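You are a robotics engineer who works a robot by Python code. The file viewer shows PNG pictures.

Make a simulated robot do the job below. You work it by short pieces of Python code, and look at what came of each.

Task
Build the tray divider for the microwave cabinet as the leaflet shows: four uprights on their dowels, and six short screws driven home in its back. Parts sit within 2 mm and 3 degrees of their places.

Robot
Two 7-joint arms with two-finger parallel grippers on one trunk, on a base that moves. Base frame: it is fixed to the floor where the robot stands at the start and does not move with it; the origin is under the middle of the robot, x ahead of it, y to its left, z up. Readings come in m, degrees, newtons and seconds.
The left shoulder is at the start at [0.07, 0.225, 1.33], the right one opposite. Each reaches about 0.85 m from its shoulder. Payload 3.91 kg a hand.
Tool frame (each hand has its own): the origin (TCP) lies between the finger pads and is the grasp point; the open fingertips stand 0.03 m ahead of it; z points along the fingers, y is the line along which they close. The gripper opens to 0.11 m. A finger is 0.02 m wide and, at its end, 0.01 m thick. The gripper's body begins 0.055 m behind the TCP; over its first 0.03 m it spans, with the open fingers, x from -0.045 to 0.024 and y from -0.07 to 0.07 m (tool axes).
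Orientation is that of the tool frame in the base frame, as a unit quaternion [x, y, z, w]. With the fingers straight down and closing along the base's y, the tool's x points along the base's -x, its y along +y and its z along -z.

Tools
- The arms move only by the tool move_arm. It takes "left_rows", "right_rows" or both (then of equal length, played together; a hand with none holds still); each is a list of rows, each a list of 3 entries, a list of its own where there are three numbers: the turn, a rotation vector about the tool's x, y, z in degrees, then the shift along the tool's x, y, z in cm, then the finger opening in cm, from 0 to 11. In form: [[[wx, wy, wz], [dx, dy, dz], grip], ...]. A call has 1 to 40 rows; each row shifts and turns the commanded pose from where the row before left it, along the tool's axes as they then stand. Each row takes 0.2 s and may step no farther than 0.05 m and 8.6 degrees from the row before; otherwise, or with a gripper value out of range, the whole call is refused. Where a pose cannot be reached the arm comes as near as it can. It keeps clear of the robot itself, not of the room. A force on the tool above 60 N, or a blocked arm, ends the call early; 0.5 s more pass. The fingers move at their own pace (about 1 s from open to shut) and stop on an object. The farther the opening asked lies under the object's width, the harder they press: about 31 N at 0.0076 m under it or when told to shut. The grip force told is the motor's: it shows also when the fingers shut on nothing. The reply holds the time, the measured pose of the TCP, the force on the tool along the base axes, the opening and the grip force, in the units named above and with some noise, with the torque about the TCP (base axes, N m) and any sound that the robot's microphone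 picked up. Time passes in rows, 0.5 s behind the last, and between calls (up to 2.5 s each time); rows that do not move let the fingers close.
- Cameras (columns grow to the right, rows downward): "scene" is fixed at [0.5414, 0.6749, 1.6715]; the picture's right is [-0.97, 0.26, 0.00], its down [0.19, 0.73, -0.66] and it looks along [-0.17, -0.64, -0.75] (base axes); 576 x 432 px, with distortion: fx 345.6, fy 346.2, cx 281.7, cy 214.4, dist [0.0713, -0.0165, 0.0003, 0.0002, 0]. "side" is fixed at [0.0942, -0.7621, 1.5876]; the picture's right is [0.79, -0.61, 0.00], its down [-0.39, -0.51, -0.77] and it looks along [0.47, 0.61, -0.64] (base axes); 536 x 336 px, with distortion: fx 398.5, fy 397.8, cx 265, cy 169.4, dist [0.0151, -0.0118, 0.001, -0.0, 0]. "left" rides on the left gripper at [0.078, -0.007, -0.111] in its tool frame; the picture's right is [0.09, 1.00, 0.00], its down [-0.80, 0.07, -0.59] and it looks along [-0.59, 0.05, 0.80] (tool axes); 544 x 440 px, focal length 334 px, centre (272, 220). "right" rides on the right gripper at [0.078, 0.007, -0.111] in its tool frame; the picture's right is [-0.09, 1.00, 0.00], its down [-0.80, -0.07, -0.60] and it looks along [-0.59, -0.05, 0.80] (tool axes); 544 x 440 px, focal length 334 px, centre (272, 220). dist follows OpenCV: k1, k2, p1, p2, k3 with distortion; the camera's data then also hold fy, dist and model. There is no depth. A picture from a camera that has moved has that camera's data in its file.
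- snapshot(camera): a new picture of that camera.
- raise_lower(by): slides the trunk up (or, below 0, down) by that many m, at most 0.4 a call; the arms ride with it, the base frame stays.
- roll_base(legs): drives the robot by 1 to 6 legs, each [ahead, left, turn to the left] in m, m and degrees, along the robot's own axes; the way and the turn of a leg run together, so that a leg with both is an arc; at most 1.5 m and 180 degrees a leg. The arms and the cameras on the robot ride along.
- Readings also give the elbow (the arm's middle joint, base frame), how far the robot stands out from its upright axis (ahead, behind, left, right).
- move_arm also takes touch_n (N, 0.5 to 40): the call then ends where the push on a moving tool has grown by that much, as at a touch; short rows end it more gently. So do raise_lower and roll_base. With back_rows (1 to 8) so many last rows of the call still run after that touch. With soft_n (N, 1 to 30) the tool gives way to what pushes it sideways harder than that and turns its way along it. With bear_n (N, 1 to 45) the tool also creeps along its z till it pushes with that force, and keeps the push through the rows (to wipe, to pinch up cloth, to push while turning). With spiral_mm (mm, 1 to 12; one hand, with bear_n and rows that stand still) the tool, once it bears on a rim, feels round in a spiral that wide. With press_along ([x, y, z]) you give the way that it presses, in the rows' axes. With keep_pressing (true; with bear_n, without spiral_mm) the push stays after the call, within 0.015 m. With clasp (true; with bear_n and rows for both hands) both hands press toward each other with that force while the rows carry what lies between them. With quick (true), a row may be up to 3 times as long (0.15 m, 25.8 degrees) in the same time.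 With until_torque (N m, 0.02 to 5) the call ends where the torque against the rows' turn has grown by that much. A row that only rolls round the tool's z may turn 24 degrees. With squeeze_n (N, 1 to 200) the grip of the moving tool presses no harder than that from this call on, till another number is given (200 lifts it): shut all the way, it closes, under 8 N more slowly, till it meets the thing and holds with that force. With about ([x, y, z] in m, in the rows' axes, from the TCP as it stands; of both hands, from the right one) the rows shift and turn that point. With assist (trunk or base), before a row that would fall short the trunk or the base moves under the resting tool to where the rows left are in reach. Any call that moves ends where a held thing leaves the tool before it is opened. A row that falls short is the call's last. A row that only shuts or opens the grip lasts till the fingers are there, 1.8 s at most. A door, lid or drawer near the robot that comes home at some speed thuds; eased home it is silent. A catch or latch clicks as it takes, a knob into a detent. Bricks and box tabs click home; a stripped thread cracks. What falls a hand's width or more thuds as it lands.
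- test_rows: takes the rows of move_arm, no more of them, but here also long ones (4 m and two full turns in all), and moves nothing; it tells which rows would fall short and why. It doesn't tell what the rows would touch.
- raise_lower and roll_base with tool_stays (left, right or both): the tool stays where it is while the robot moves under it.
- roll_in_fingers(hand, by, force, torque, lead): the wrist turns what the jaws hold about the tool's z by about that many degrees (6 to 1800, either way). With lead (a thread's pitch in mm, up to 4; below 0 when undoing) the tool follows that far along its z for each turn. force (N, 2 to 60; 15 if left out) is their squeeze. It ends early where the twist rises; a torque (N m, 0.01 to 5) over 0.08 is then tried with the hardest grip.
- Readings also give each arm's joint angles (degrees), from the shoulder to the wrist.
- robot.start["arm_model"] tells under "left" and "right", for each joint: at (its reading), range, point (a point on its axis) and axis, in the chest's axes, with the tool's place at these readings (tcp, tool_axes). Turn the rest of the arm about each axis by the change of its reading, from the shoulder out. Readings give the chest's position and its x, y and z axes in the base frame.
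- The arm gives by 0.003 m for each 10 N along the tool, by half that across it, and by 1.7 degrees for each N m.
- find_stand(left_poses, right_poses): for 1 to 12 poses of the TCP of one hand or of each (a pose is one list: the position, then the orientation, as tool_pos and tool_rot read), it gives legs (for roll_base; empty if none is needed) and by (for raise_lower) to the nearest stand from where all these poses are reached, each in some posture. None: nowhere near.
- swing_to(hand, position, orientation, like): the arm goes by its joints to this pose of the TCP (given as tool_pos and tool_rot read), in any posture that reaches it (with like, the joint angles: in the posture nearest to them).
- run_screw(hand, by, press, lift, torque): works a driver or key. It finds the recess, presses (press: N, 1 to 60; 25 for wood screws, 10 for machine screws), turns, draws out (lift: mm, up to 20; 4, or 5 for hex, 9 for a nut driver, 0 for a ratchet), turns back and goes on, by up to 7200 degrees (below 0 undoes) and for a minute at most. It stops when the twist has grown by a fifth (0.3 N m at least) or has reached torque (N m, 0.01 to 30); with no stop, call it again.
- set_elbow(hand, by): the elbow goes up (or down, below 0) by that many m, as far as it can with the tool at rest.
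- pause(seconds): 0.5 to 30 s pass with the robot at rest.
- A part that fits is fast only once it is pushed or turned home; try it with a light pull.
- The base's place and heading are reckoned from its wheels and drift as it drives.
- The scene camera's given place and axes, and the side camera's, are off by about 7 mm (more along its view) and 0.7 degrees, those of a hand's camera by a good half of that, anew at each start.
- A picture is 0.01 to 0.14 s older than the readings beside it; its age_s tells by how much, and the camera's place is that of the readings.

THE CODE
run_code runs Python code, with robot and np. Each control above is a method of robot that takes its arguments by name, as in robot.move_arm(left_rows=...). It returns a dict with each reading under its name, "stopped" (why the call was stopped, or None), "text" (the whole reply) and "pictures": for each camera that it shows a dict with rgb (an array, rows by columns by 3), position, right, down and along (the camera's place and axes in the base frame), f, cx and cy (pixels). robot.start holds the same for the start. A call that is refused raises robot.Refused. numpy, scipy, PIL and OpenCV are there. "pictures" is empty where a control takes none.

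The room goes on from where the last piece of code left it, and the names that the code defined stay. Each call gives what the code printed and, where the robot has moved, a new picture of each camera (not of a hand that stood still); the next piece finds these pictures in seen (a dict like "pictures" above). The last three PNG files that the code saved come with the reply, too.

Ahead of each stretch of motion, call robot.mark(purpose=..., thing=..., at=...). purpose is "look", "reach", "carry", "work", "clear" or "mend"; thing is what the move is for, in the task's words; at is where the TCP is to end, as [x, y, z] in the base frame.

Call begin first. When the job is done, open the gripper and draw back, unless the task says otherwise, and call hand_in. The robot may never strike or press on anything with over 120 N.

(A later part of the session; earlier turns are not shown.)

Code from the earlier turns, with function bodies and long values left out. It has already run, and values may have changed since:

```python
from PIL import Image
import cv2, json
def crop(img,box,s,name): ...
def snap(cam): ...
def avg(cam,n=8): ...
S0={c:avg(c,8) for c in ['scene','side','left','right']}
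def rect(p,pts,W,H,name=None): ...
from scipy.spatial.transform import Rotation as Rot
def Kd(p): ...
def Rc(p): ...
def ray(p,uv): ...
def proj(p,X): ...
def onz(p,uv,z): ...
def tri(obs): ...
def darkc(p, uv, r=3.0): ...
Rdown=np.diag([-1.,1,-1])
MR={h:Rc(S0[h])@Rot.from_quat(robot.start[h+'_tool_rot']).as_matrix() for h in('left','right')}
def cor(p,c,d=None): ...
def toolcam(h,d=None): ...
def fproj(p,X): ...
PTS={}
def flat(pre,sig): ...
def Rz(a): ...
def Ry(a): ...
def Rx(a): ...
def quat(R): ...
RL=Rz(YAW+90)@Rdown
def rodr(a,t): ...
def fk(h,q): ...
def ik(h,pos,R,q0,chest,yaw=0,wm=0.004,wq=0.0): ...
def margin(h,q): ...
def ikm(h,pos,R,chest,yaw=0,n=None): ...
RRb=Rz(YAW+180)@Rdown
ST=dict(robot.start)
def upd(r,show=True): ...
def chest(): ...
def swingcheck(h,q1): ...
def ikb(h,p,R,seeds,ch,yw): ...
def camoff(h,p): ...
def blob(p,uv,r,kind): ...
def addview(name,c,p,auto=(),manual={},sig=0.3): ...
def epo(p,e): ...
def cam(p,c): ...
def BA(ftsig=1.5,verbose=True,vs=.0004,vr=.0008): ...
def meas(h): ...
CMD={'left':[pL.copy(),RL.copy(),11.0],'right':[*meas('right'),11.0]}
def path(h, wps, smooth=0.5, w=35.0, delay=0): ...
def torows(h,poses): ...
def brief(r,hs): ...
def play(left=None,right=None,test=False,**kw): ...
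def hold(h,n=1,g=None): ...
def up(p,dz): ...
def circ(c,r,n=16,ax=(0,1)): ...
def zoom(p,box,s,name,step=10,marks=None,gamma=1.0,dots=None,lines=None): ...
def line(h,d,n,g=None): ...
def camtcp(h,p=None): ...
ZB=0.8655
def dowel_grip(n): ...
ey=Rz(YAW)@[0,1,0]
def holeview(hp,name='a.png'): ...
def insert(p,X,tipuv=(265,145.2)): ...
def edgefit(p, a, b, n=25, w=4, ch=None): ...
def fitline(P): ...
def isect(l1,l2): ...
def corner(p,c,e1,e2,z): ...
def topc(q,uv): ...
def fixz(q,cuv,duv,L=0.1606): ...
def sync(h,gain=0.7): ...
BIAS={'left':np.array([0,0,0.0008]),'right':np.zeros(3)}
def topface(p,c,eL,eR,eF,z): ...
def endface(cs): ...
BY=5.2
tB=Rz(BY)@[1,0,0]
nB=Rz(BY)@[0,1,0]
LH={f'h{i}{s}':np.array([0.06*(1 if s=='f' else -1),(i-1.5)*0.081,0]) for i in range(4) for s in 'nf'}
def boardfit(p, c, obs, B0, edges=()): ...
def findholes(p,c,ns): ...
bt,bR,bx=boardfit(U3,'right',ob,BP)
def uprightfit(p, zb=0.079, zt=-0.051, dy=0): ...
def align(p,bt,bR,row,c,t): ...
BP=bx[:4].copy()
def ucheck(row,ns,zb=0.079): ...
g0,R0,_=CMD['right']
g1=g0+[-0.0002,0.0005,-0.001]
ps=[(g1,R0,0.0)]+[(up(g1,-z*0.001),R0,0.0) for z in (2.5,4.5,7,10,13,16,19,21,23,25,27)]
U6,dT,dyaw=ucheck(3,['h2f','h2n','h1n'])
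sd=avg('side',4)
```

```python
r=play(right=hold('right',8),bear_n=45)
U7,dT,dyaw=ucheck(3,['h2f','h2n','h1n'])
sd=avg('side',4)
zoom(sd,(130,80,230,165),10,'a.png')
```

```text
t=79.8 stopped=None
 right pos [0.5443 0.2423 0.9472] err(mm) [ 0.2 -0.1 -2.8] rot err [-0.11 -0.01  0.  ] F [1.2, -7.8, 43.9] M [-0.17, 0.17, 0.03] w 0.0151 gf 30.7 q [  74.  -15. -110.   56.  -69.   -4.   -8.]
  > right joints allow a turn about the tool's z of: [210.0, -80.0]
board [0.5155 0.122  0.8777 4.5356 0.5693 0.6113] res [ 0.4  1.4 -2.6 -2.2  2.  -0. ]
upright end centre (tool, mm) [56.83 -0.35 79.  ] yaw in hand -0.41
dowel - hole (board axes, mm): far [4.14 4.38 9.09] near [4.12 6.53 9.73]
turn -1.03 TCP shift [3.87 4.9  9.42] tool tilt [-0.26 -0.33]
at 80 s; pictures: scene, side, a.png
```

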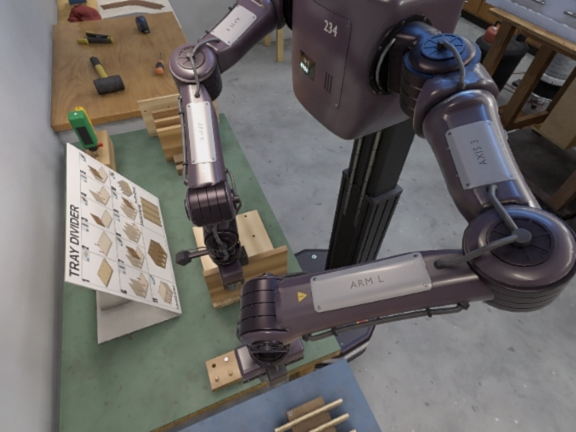

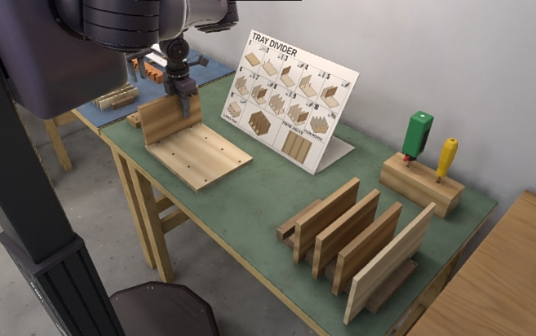

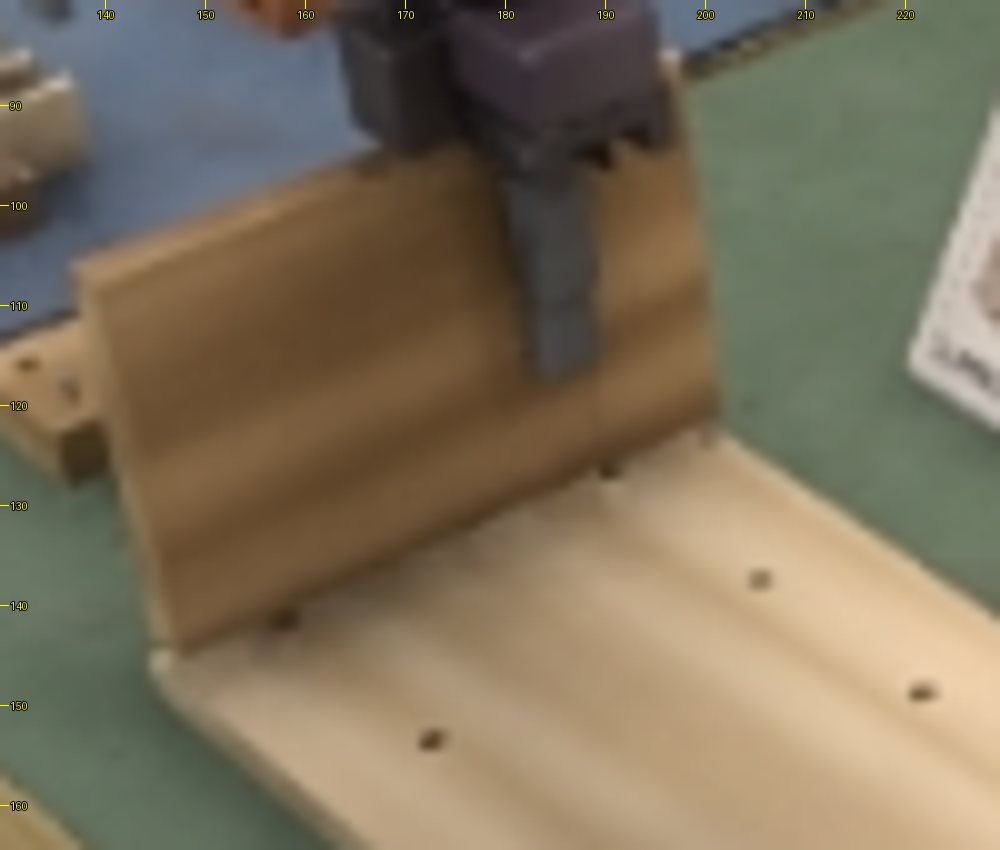

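```python
ps_=cam(sd,'side'); 
Bt=np.r_[0.5135,0.1165,ZB]; BR=Rz(5.2)
W=lambda l: Bt+BR@np.array(l)
print('board corner',fproj(ps_,W([-.1,.135,0])),'holes',fproj(ps_,W(LH['h2n'])),darkc(sd,(172.6,153.6),2),fproj(ps_,W(LH['h2f'])),darkc(sd,(205.6,137.5),2))
for z in (0,0.003,0.006,0.12,0.125,0.13,0.135): print(z,fproj(ps_,W([-.1,.114,z])).round(1),fproj(ps_,W([.1,.114,z])).round(1))
ls=[(fproj(ps_,W([-.1,.114,z])),fproj(ps_,W([.1,.114,z]))) for z in (0,0.13)]
zoom(sd,(130,80,210,155),13,'a.png',lines=ls)
# heights of an upright in the rack
ps0=cam(S0['side'],'side')
for n,uv in (('u1',(297.5,263.8)),('u2',(316,279.3)),('u3',(336,296.2))):
    top=PTS[n+'_ln']-0.015*ey; zs=np.arange(0.84,0.88,0.0002); e=[np.linalg.norm(fproj(ps0,np.r_[top[:2],z])-uv) for z in zs]; print(n,zs[np.argmin(e)],top[2]-zs[np.argmin(e)],min(e))
```

```text
board corner [144.8937 145.1227] holes [173.2362 153.4597] [172.7166 153.5671] [206.1172 137.3365] [205.5086 137.5275]
0 [148.5 148.1] [202.6 123. ]
0.003 [148.3 147.4] [202.5 122.2]
0.006 [148.1 146.6] [202.4 121.4]
0.12 [140.2 114.1] [198.5  90.3]
0.125 [139.8 112.6] [198.3  88.8]
0.13 [139.4 111.1] [198.1  87.3]
0.135 [139.1 109.5] [197.9  85.9]
u1 0.857399999999998 0.12917634914432896 0.3790279584493779
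u2 0.8605999999999977 0.12624501555991308 1.1230065576319372
u3 0.858199999999998 0.12845171460231353 0.8352984740679681
at 80 s; pictures: a.png
```

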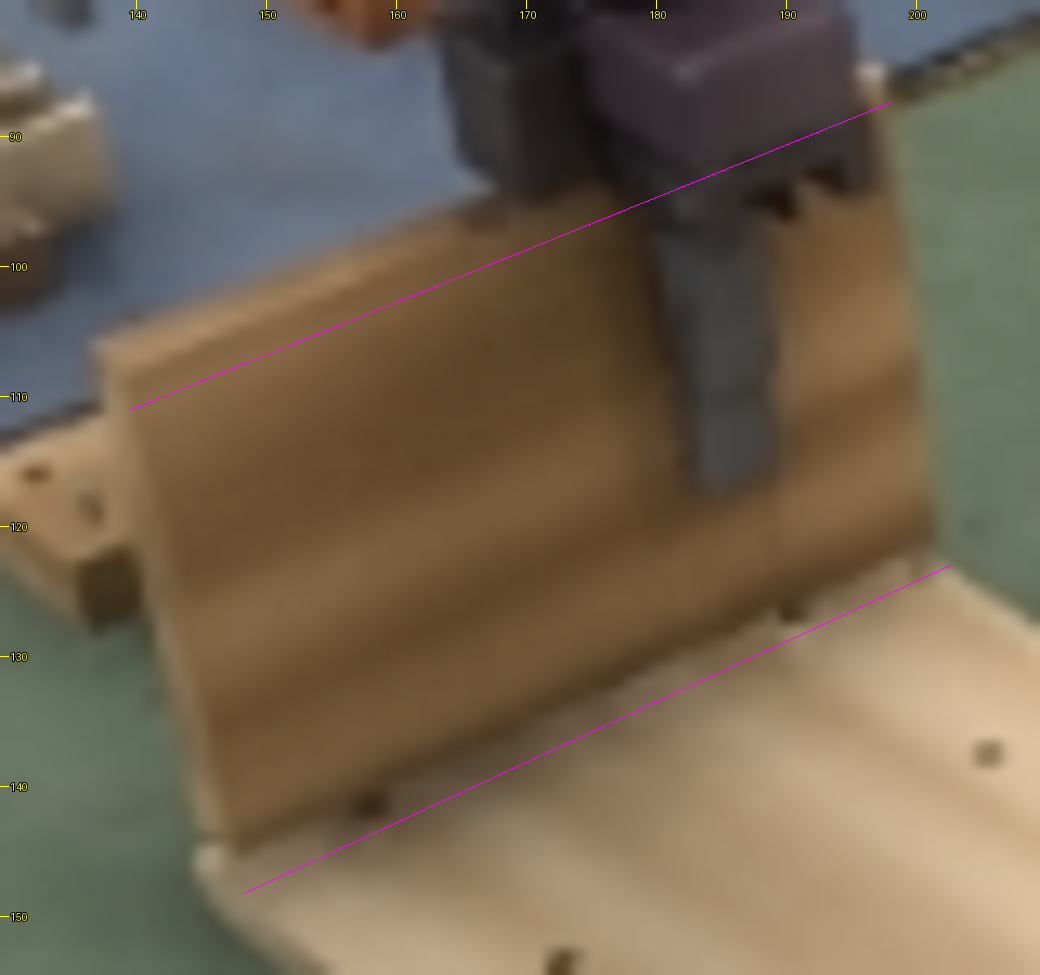

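```python
g0,R0,_=CMD['right']
ps=[(g0-nB*0.001*(i+1)/5,R0@Ry(2.6*(i+1)/5),0.0) for i in range(5)]; ps+=[ps[-1]]*5
r=play(right=ps,bear_n=45)
def sidegap(row,name='a.png'):
    sd=avg('side',4); ps_=cam(sd,'side'); y=(row-1.5)*0.081-0.0075
    ls=[(fproj(ps_,W([-.1,y,z]))+[-.55,.15],fproj(ps_,W([.1,y,z]))+[-.55,.15]) for z in (0,0.13)]
    a=np.array(ls).reshape(-1,2); box=(int(a[:,0].min()-8),int(a[:,1].min()-8),int(a[:,0].max()+8),int(a[:,1].max()+8))
    zoom(sd,box,12,name,dots=np.vstack([np.linspace(l[0],l[1],12) for l in ls])); return sd
sd=sidegap(3)
```

```text
t=82.1 stopped=None
 right pos [0.5436 0.2421 0.9486] err(mm) [-0.8  0.8  1.4] rot err [ 0.13  2.15 -0.24] F [2.2, -3.0, 42.8] M [-0.41, 1.38, 0.0] w 0.0151 gf 30.6 q [  74.  -15. -109.   58.  -69.   -5.   -7.]
  > right joints allow a turn about the tool's z of: [210.0, -80.0]
at 82 s; pictures: scene, side, a.png
```

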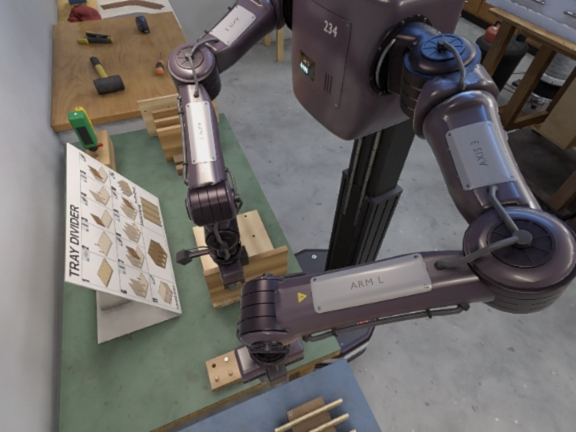

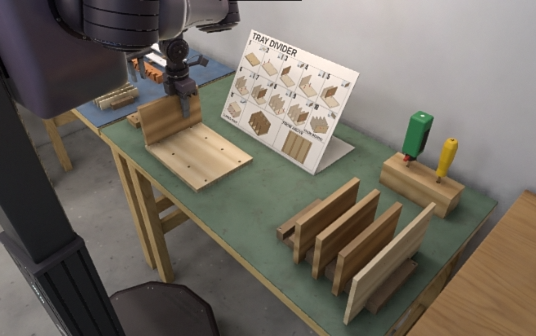

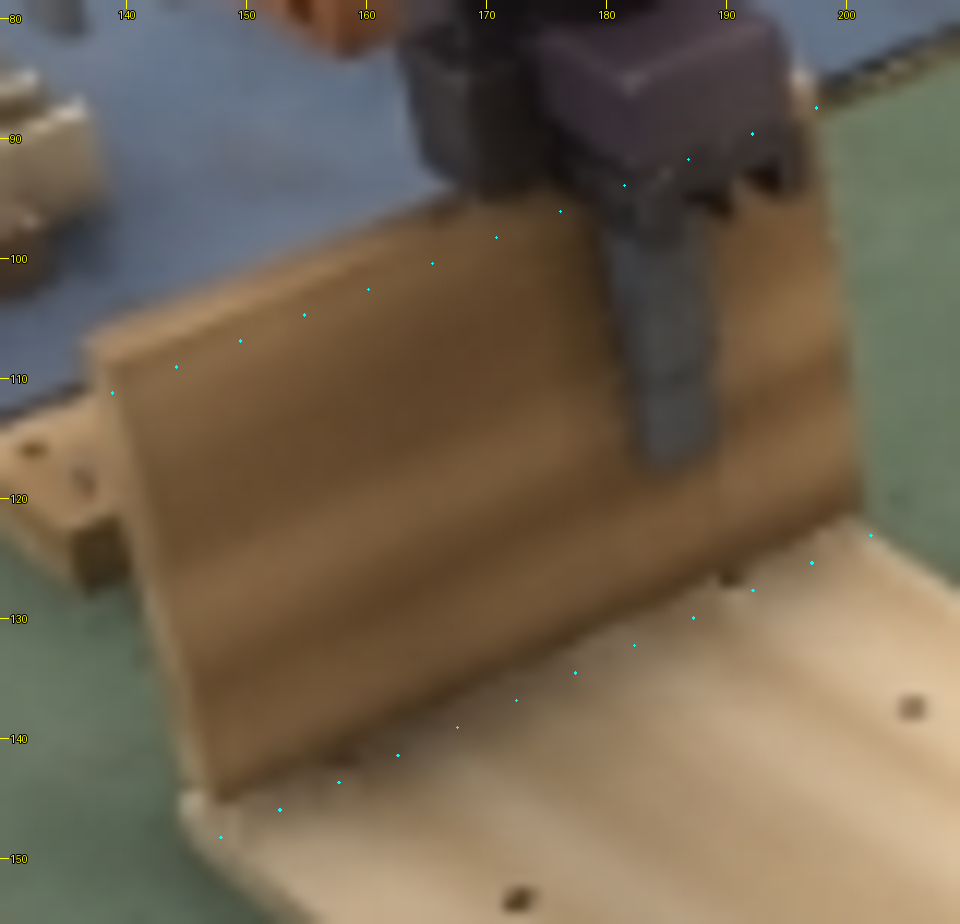

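```python
g0,R0,_=CMD['right']
z0=(meas('right')[0][2]+camtcp('right')[2])/2
ps=[(g0+[0,0,-0.001*(i+1)],R0@Ry(0.1*(i+1)),0.0) for i in range(7)]; ps+=[ps[-1]]*3
r=play(right=ps)
print(z0,(meas('right')[0][2]+camtcp('right')[2])/2)
sd=sidegap(3)
U8=avg('right',3); Image.fromarray(U8['rgb']).resize((1088,880),Image.BICUBIC).save('b.png')
```

```text
t=84.2 stopped=None
 right pos [0.5438 0.2418 0.946 ] err(mm) [ 0.2 -0.3  4.4] rot err [-0.18  0.69 -0.  ] F [2.8, -5.5, 53.8] M [-0.42, 1.9, 0.02] w 0.0151 gf 31.0 q [  74.  -15. -110.   56.  -69.   -5.   -8.]
  > right joints allow a turn about the tool's z of: [210.0, -70.0]
0.9481924760519453 0.9461201135559343
at 84 s; pictures: scene, side, a.png, b.png
```

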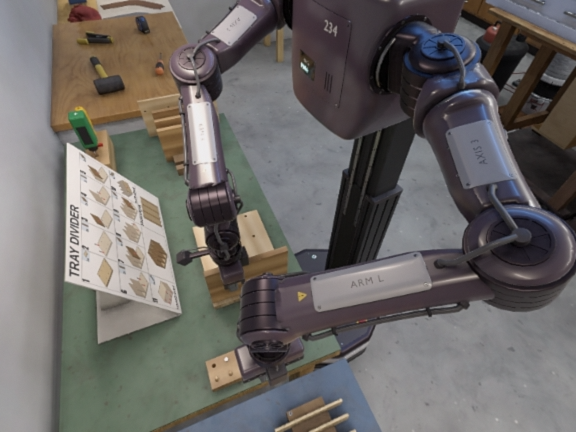

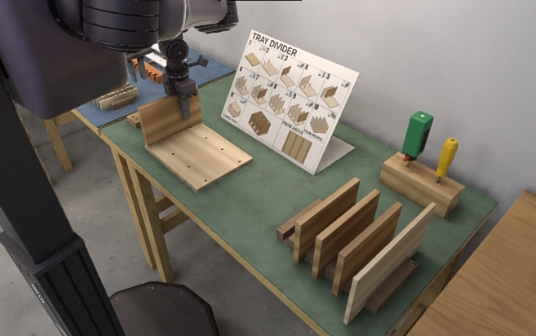

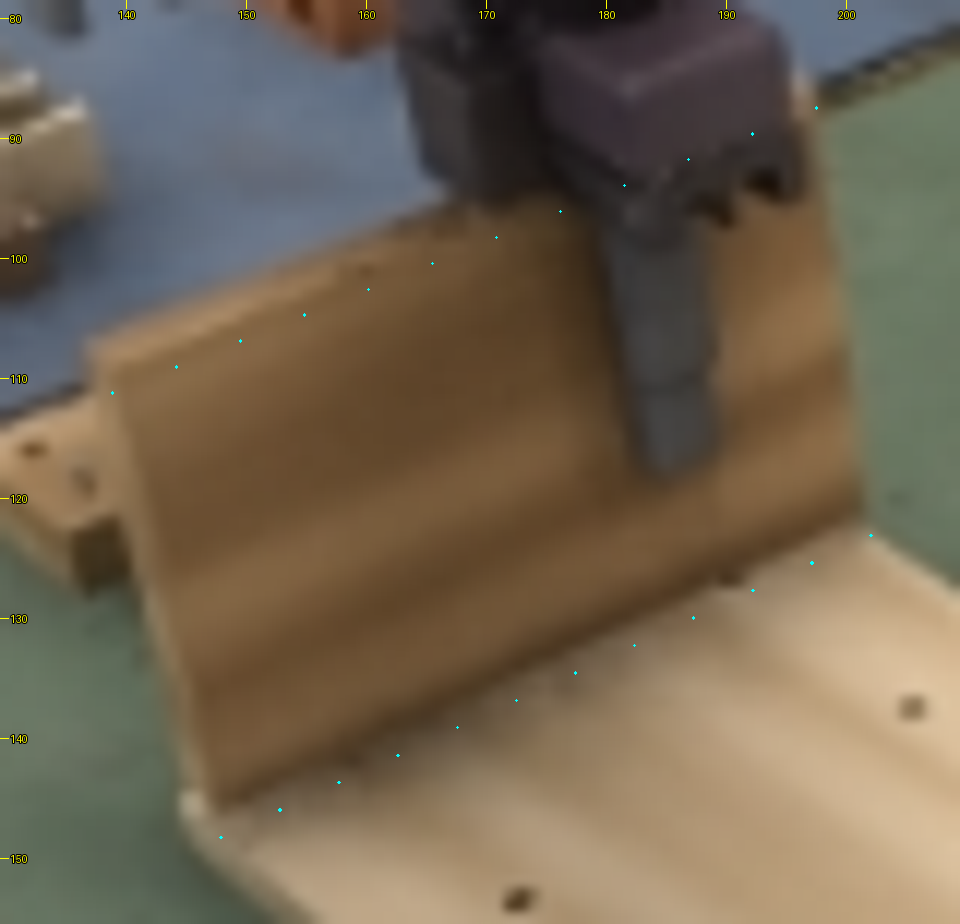

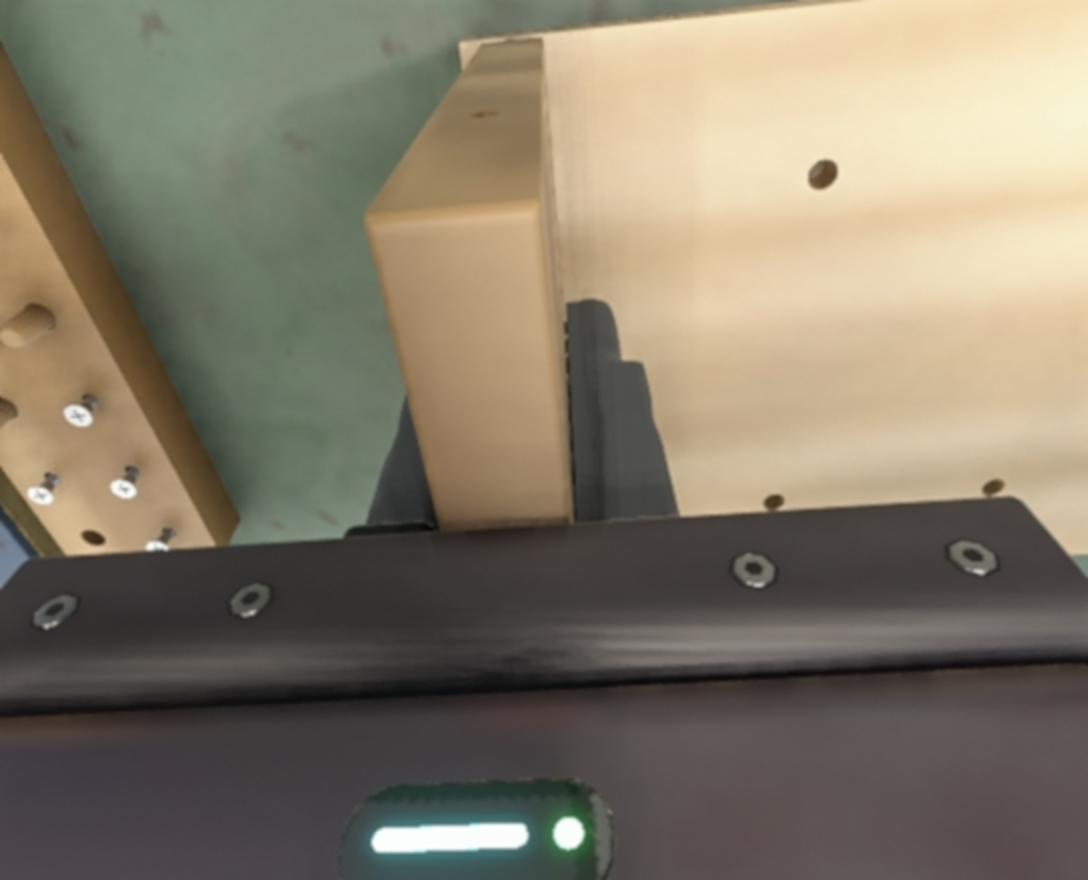

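```python
ob={'h2f':blob(U8,(411.3,87),11,'hole'),'clf':np.array([229.7,21.2])}
bt,bR,bx=boardfit(U8,'right',ob,BP); T=camtcp('right',U8); print('gap by hand camera',(T[2]-0.075-bt[2])*1000)
def Rn(ax,deg): return Rot.from_rotvec(np.array(ax)*np.radians(deg)).as_matrix()
RP=Rn(nB,-20)@Rz(BY+90)@Rdown
def presspose(row,h):
    P=W([-0.066,(row-1.5)*0.081,h]); return P-0.03*RP[:,2]
pP=presspose(3,0.136+0.010); print(pP)
g0=CMD['left'][0]
pp=path('left',[(np.array([0.46,0.40,1.05]),None,0.0,0.15),(up(pP,0.022)-0.01*tB,RP,0.0,0.15),(pP,RP,0.0,0.05)],smooth=0.6)
t=play(left=pp,test=True)
ch,yw=chest(); print(ik('left',pP,RP,ST['left_joint angles'],ch,yw))
```

```text
board [ 0.5119  0.1171  0.8644  5.3195 -0.0103  0.0126] res [ 0.  0. -0. -0.]
gap by hand camera 6.840953345228162
[0.4265 0.2306 1.0397]
15 rows; every row is in reach
(array([  82.9101,   47.8491, -114.3619,  138.5273,  -67.7843,  -44.4585, -103.8041]), np.float64(0.00013857588471413642), array([0.3315, 0.5066, 1.3701]))
at 84 s; pictures: scene, side
```

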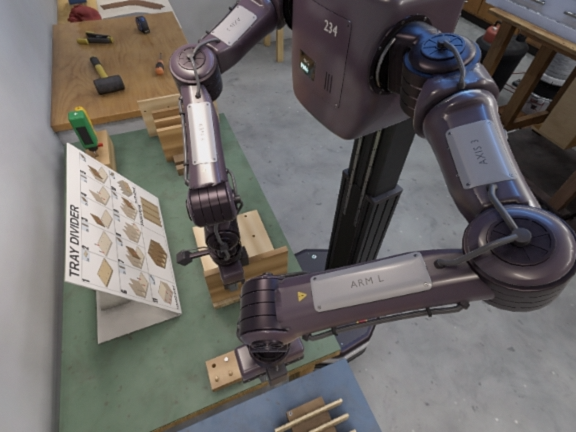

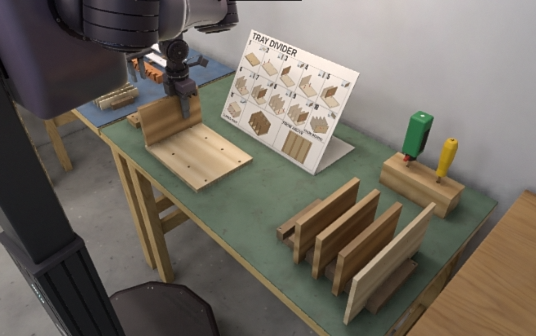

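```python
g0,R0,_=CMD['right']
ps=[(g0,R0@Ry(-3.3*(i+1)/3),0.0) for i in range(3)]
r=play(right=ps,bear_n=45,keep_pressing=True)
RP=Rn(nB,-16)@Rz(BY+90)@Rdown
pP=presspose(3,0.136+0.010)
robot.mark(purpose='reach',thing='upright',at=presspose(3,0.136).tolist())
pp=path('left',[(np.array([0.46,0.40,1.05]),None,0.0,0.15),(up(pP,0.022)-0.01*tB,RP,0.0,0.15),(pP,RP,0.0,0.05)],smooth=0.6)
r=play(left=pp); print(r['right_wrist_force'])
```

```text
t=85.1 stopped=None
 right pos [0.5441 0.2418 0.9456] err(mm) [ 0.5 -0.3  4. ] rot err [ 0.11 -2.48  0.  ] F [1.1, -5.4, 41.6] M [-0.26, 0.34, 0.02] w 0.0151 gf 30.6 q [  74.  -15. -110.   56.  -69.   -5.   -8.]
  > right joints allow a turn about the tool's z of: [210.0, -80.0]
t=88.8 stopped=None
 left pos [0.428  0.2304 1.04  ] err(mm) [-0.5 -0.4 -0.3] rot err [ 0.31 -0.19  0.25] F [0.2, 0.2, -0.4] M [-0.03, -0.01, -0.02] w 0.0000 gf 22.0 q [  82.   46. -112.  137.  -72.  -40. -101.]
  > left joints allow a turn about the tool's z of: [80.0, -270.0]
[0.0, -4.7, 41.6]
at 89 s; pictures: scene, left, side
```

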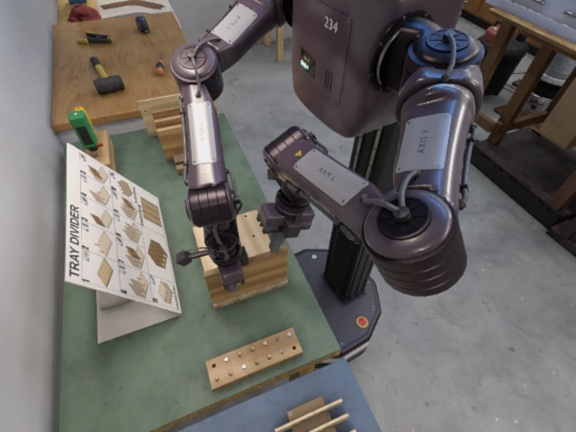

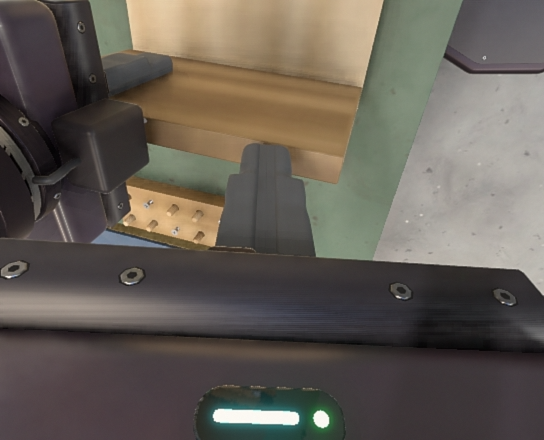

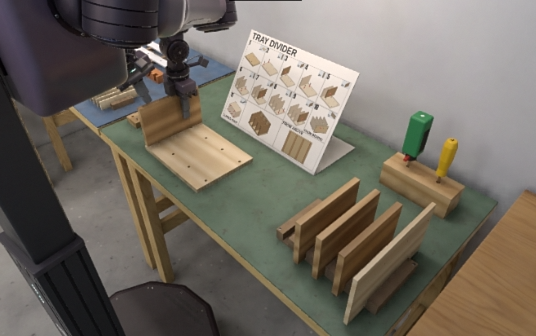

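```python
L0=avg('left',2)
robot.mark(purpose='work',thing='upright',at=presspose(3,0.130).tolist())
r=play(left=line('left',[0,0,-0.014],5),touch_n=4)
dn=(RP.T@[0,0,-1.]).round(4).tolist()
r=play(left=hold('left',10),bear_n=45,press_along=dn); print(r['right_wrist_force'],r['right_tool_pos'],r['right_moment'])
sd=sidegap(3)
L1=avg('left',2)
Image.fromarray(np.vstack([np.array(zoom(q,(110,30,400,200),3.6,None,step=20)) for q in (L0,L1)])).save('b.png')
U9=avg('right',3)
ob={'h2f':blob(U9,(414,89),12,'hole')}; print(ob)
zoom(U9,(220,0,300,60),12,'c.png',step=5)
```

```text
t=90.2 stopped=stopped in row 5 (left hand): the force on the tool changed by as much as was asked; the commanded pose now lies on the row's line, as far along as the tool got
 left pos [0.4275 0.2291 1.0329] err(mm) [-1.  -1.7  6.6] rot err [ 0.3  -0.03  0.25] F [0.0, -0.2, -0.1] M [0.0, 0.02, 0.03] w 0.0000 gf 22.2 q [  81.   46. -112.  136.  -70.  -41. -103.]
  > left joints allow a turn about the tool's z of: [70.0, -280.0]
  > stopped in row 5 (left hand): the force on the tool changed by as much as was asked; the commanded pose now lies on the row's line, as far along as the tool got
t=92.4 stopped=None
 left pos [0.4265 0.2297 1.0256] err(mm) [-1.   0.6 -7.3] rot err [-0.12 -0.49 -0.19] F [-5.6, 4.1, 43.3] M [0.14, 0.21, -0.05] w 0.0000 gf 22.1 q [  80.   47. -113.  135.  -68.  -42. -106.]
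  > left joints allow a turn about the tool's z of: [80.0, -290.0]
[3.2, -2.1, 40.4] [0.5415, 0.2416, 0.9409] [-0.12, 0.03, 0.02]
{'h2f': array([414.7425,  89.3688])}
at 92 s; pictures: scene, right, left, side, a.png, b.png, c.png
```

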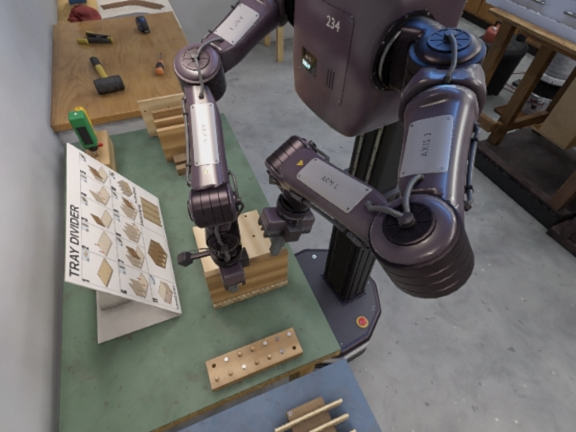

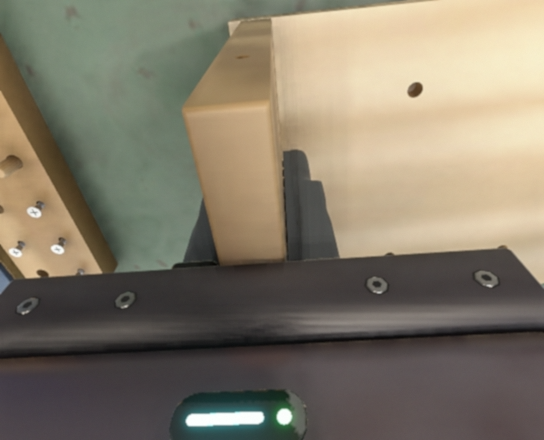

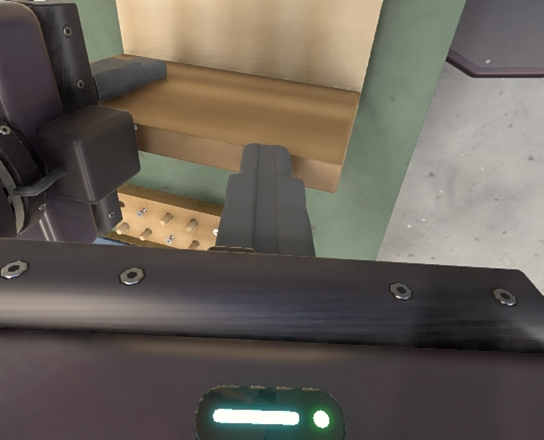

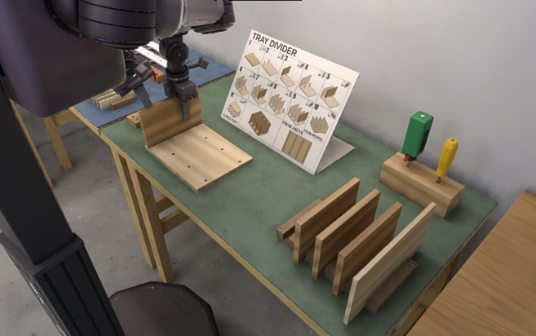

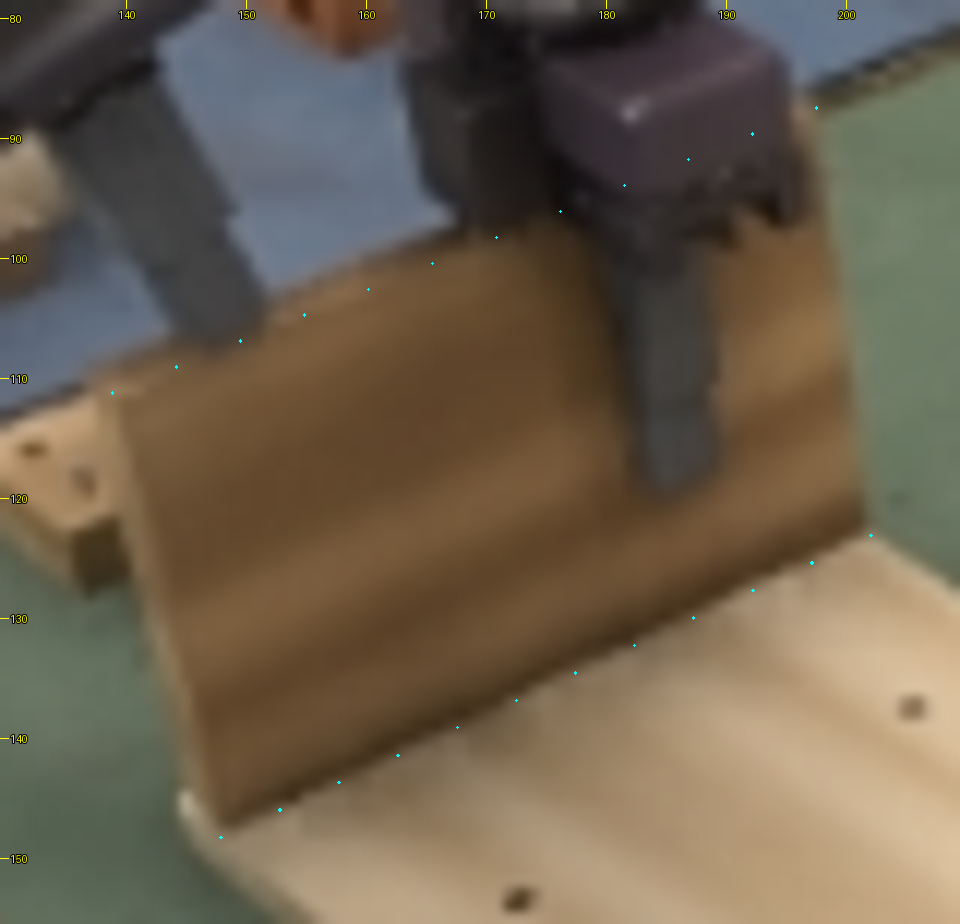

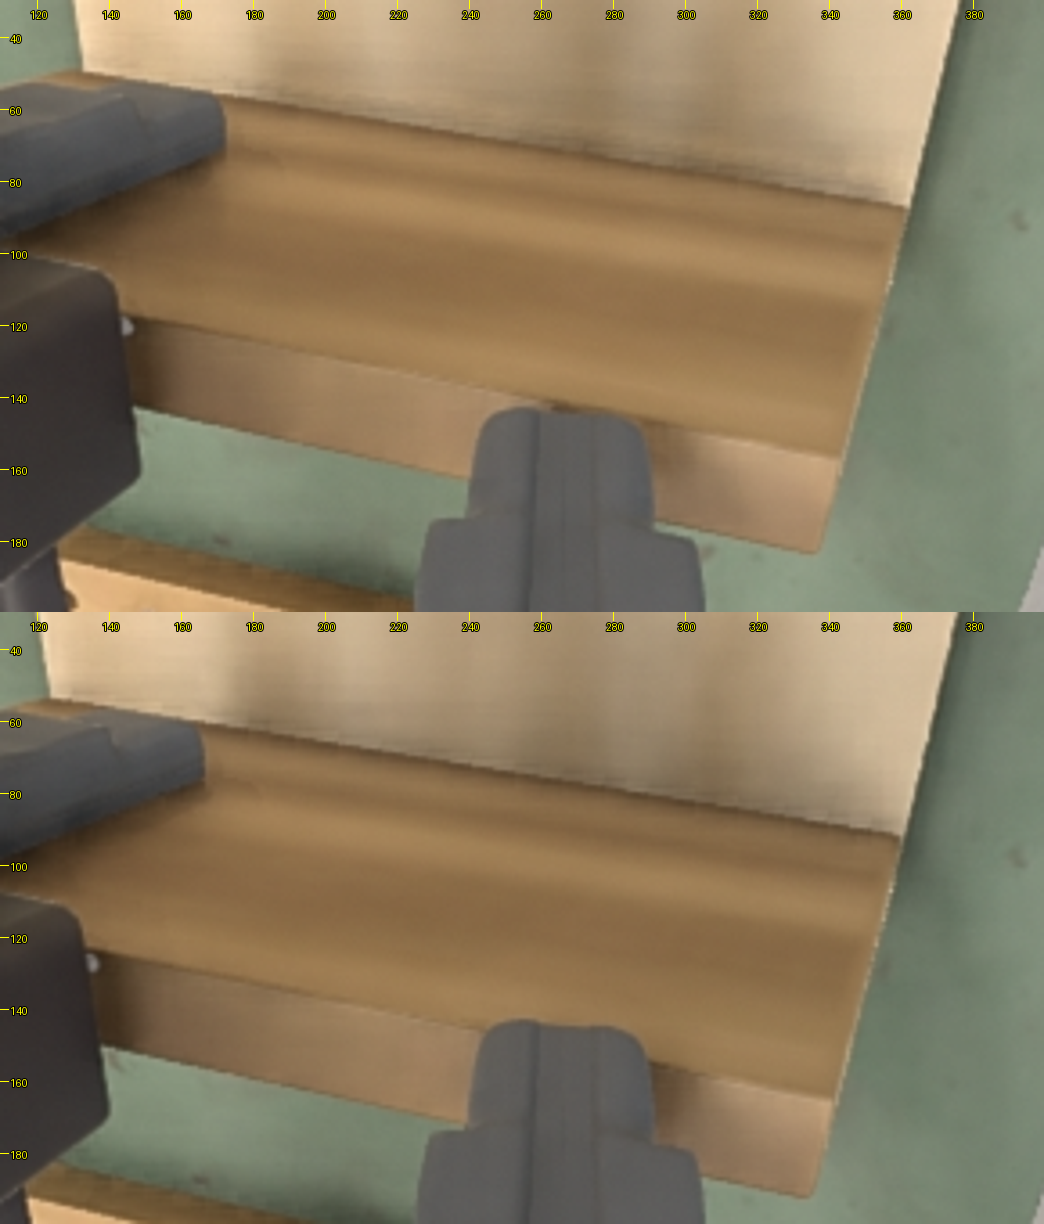

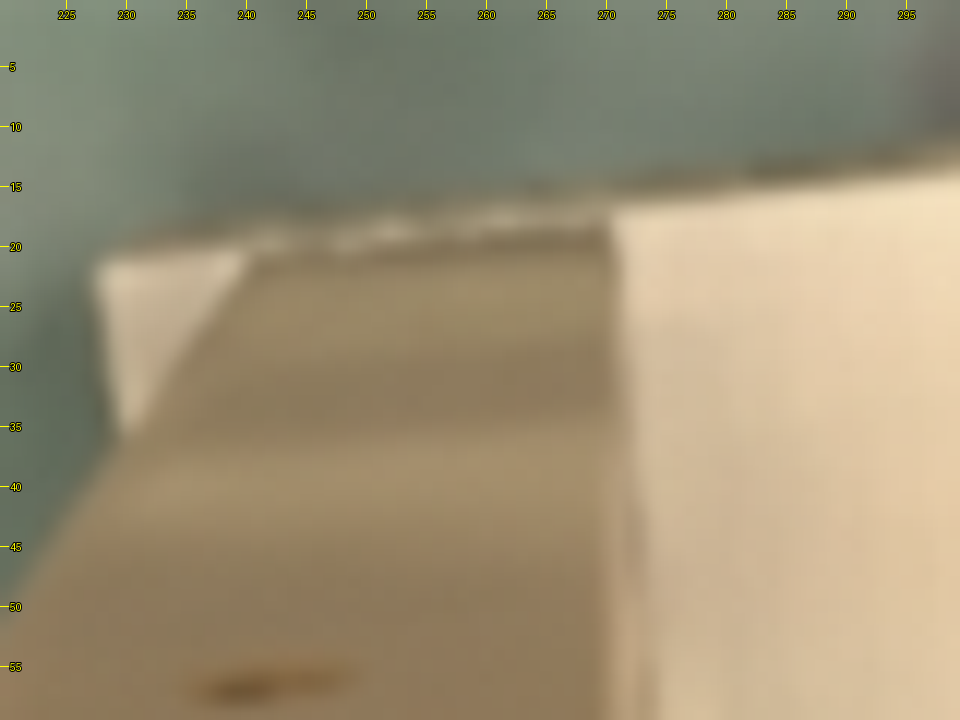

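```python
def gapR(p,hn,uvh,uvc=None):
    ob={hn:blob(p,uvh,12,'hole')}
    if uvc is not None: ob['clf']=np.array(uvc)
    bt,bR,bx=boardfit(p,'right',ob,BP); T=camtcp('right',p); print(ob,'gap',((T[2]-0.075-bt[2])*1000).round(1))
gapR(U9,'h2f',(414,89),(227.6,21.3))
r=play(left=line('left',[0,0,-0.003],3)+[(CMD['left'][0]+[0,0,-0.003],CMD['left'][1],0.0)]*3); print(r['right_wrist_force'],r['right_tool_pos'])
U10=avg('right',3); L2=avg('left',2)
print(blob(U9,(414,89),12,'hole'),blob(U10,(414,89),12,'hole'))
for q in (L1,L2):
    print(edgefit(q,(376,30),(362,85),n=5).mean(0),edgefit(q,(122,30),(123,48),n=5).mean(0),edgefit(q,(341,168),(336,188),n=5).mean(0))
```

```text
board [ 0.5134  0.1175  0.8658  5.2209  0.0027 -0.0033] res [-0. -0.  0.  0.]
{'h2f': array([414.7425,  89.3688]), 'clf': array([227.6,  21.3])} gap 0.4
t=93.7 stopped=None
 left pos [0.4264 0.2297 1.0256] err(mm) [-0.1  0.   3. ] rot err [-0.05 -0.42 -0.09] F [-4.9, 1.8, 53.8] M [0.09, 0.17, 0.07] w 0.0000 gf 22.3 q [  79.   47. -113.  135.  -67.  -43. -106.]
  > left joints allow a turn about the tool's z of: [70.0, -290.0]
[3.8, -1.7, 40.0] [0.5416, 0.2416, 0.9407]
[414.7425  89.3688] [414.8069  89.3732]
[368.9367  57.4839] [121.3559  39.0636] [338.6461 178.0365]
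[370.2596  57.8206] [123.2809  38.9566] [338.7978 178.0744]
at 94 s; pictures: scene, side
```

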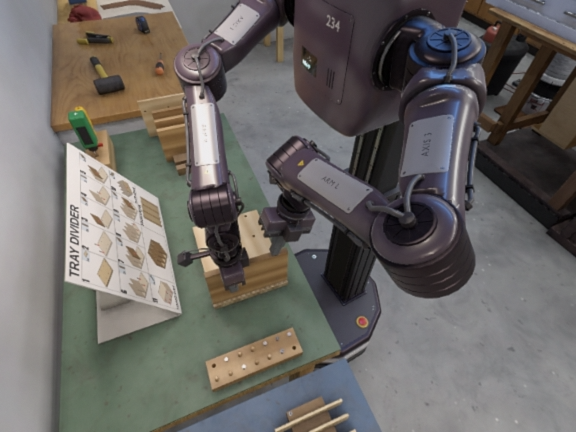

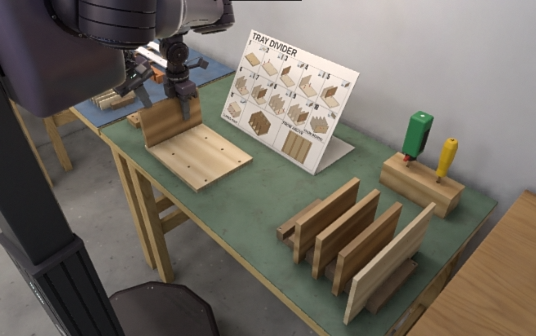

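```python
def avgpose(h):
    p,R=meas(h); q=snap(h); return (p+camtcp(h,q)-BIAS[h])/2, Rot.from_matrix([R,Rc(q).T@MR[h]]).mean().as_matrix()
def loaded(h):
    p,R=avgpose(h); CMD[h][0]=p-[0,0,0.0003*ST[h+'_wrist_force'][2]]; CMD[h][1]=R
loaded('left'); loaded('right')
gl=CMD['left'][0]; gr=CMD['right'][0]; RUn=CMD['right'][1]
robot.mark(purpose='clear',thing='upright',at=[0.655,0.08,1.0])
pl_=path('left',[(np.r_[gl[:2],1.06],None,0.0,0.07),(np.array([0.46,0.36,1.05]),RL,2.2,0.15),(up(dowel_grip('d_l2'),0.075),RL,2.2,0.15)],smooth=0.6)
pr_=path('right',[(np.r_[gr[:2],0.9412],None,0.0,0.03),(None,None,2.8,0.1,0.9),(np.r_[gr[:2],1.045],None,2.8,0.12),(np.array([0.62,0.16,1.045]),RRb,2.8,0.18),(np.array([0.655,0.08,1.0]),RRb,2.8,0.15)],smooth=0.4)
r=play(left=pl_,right=pr_)
V0=avg('right',8)
Image.fromarray(V0['rgb']).resize((1088,880),Image.BICUBIC).save('a.png')
```

```text
t=98.8 stopped=None
 left pos [0.497  0.418  0.9773] err(mm) [ 1.6 -0.6 -2.7] rot err [-0.44  0.71  0.2 ] F [0.0, -0.2, -0.2] M [0.01, 0.02, 0.0] w 0.0216 gf 0.1 q [  81.   60. -111.  101.  -62.  -10. -149.]
 right pos [0.6551 0.0802 0.9901] err(mm) [ 0.1  0.2 -9.9] rot err [-0.02  0.46 -0.07] F [-0.3, -0.3, -0.6] M [-0.02, 0.01, -0.01] w 0.0277 gf 0.1 q [  87.   15. -116.   80.  -62.    2.  -15.]
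  > left joints allow a turn about the tool's z of: [30.0, -330.0]
  > right joints allow a turn about the tool's z of: [200.0, -170.0]
at 99 s; pictures: scene, right, left, side, a.png
```

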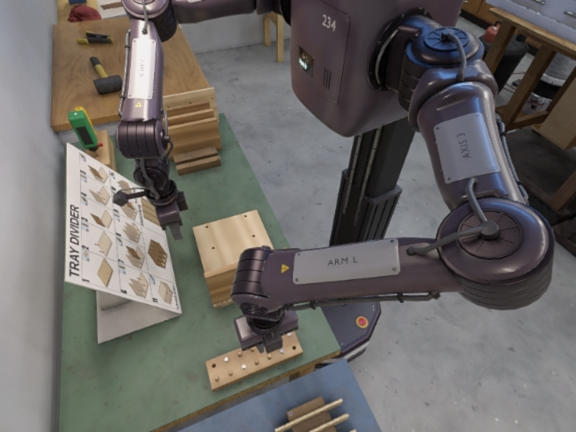

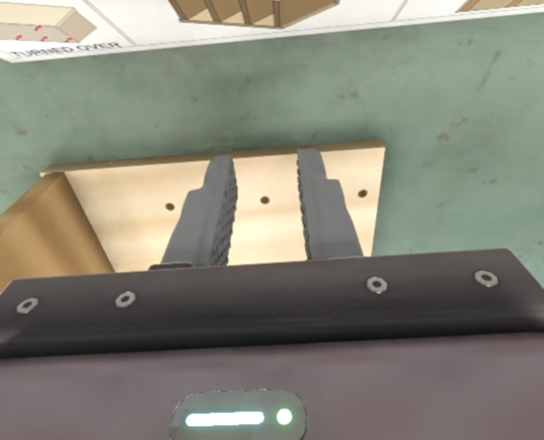

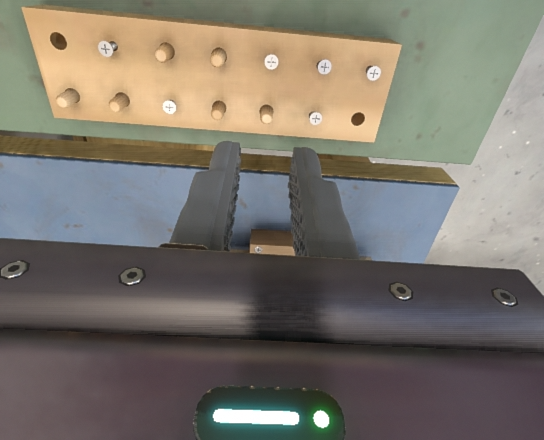

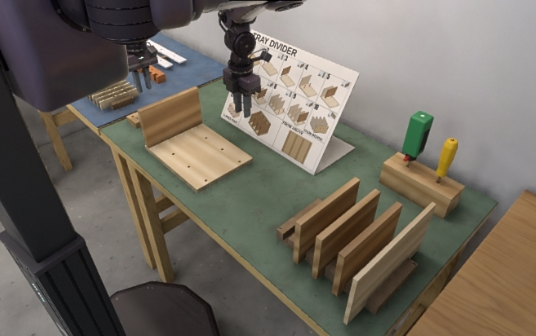

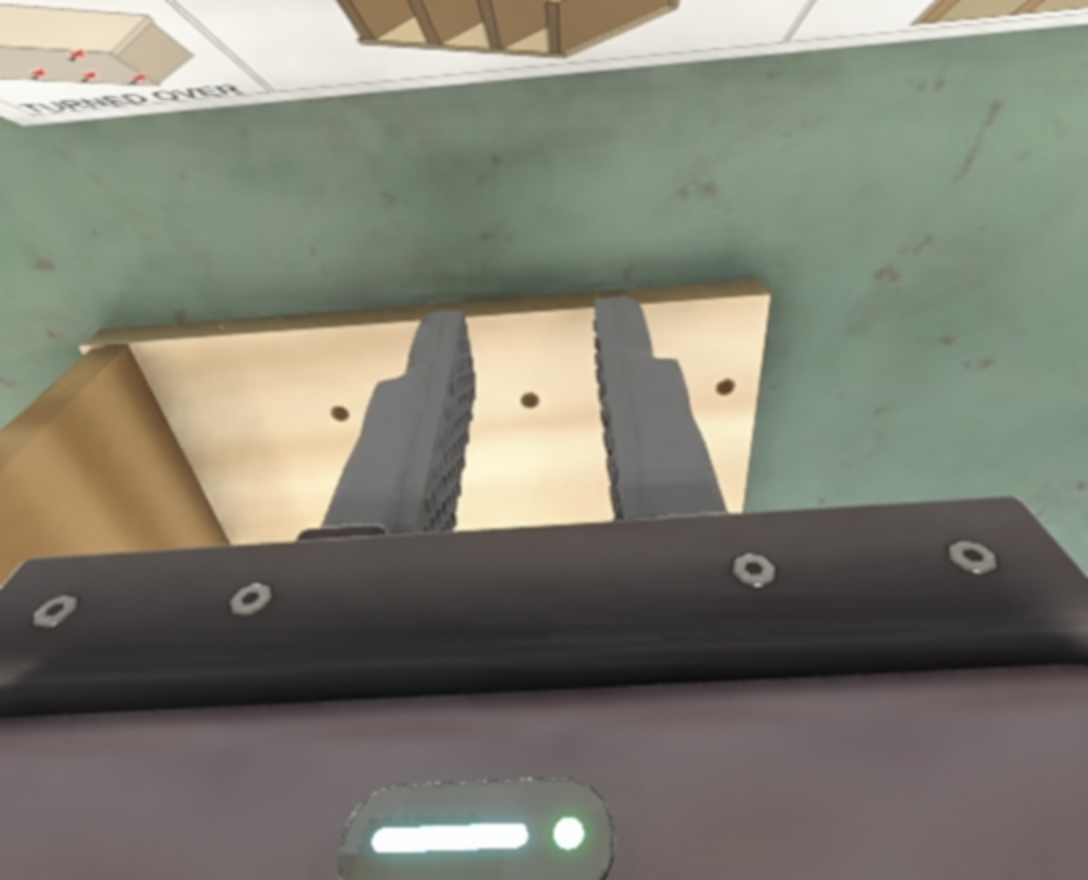

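```python
sync('left',1.0); sync('right',1.0)
ob=findholes(V0,'right',['h0f','h1f','h2f']); bt,bR,bx=boardfit(V0,'right',ob,BP)
pr=cor(V0,'right')
def unwarp(p,c,origin,u,v,ur,vr,res):
    us=np.arange(ur[0],ur[1],res); vs=np.arange(vr[0],vr[1],res); U,V=np.meshgrid(us,vs)
    Q=fproj(cor(p,c) if c in('left','right') else cam(p,c),origin+U[...,None]*u+V[...,None]*v)
    return cv2.remap(p['f32'] if 'f32' in p else p['rgb'].astype(np.float32),Q[...,0].astype(np.float32),Q[...,1].astype(np.float32),cv2.INTER_CUBIC)
w=unwarp(V0,'right',bt+bR@[.1,0,0],bR[:,1],-bR[:,2],(-.14,.14),(-.005,.02),0.0002)
Image.fromarray(np.clip((w-60)*2.5,0,255).astype(np.uint8)).save('a.png')
zoom(V0,(35,150,135,190),12,'b.png',step=5); zoom(V0,(290,130,390,170),12,'c.png',step=5)
```

```text
board [ 0.5126  0.1165  0.8645  5.2158 -0.0026  0.0101] res [ 0.  -0.   0.1  0.  -0.1 -0. ]
at 99 s; pictures: a.png, b.png, c.png
```

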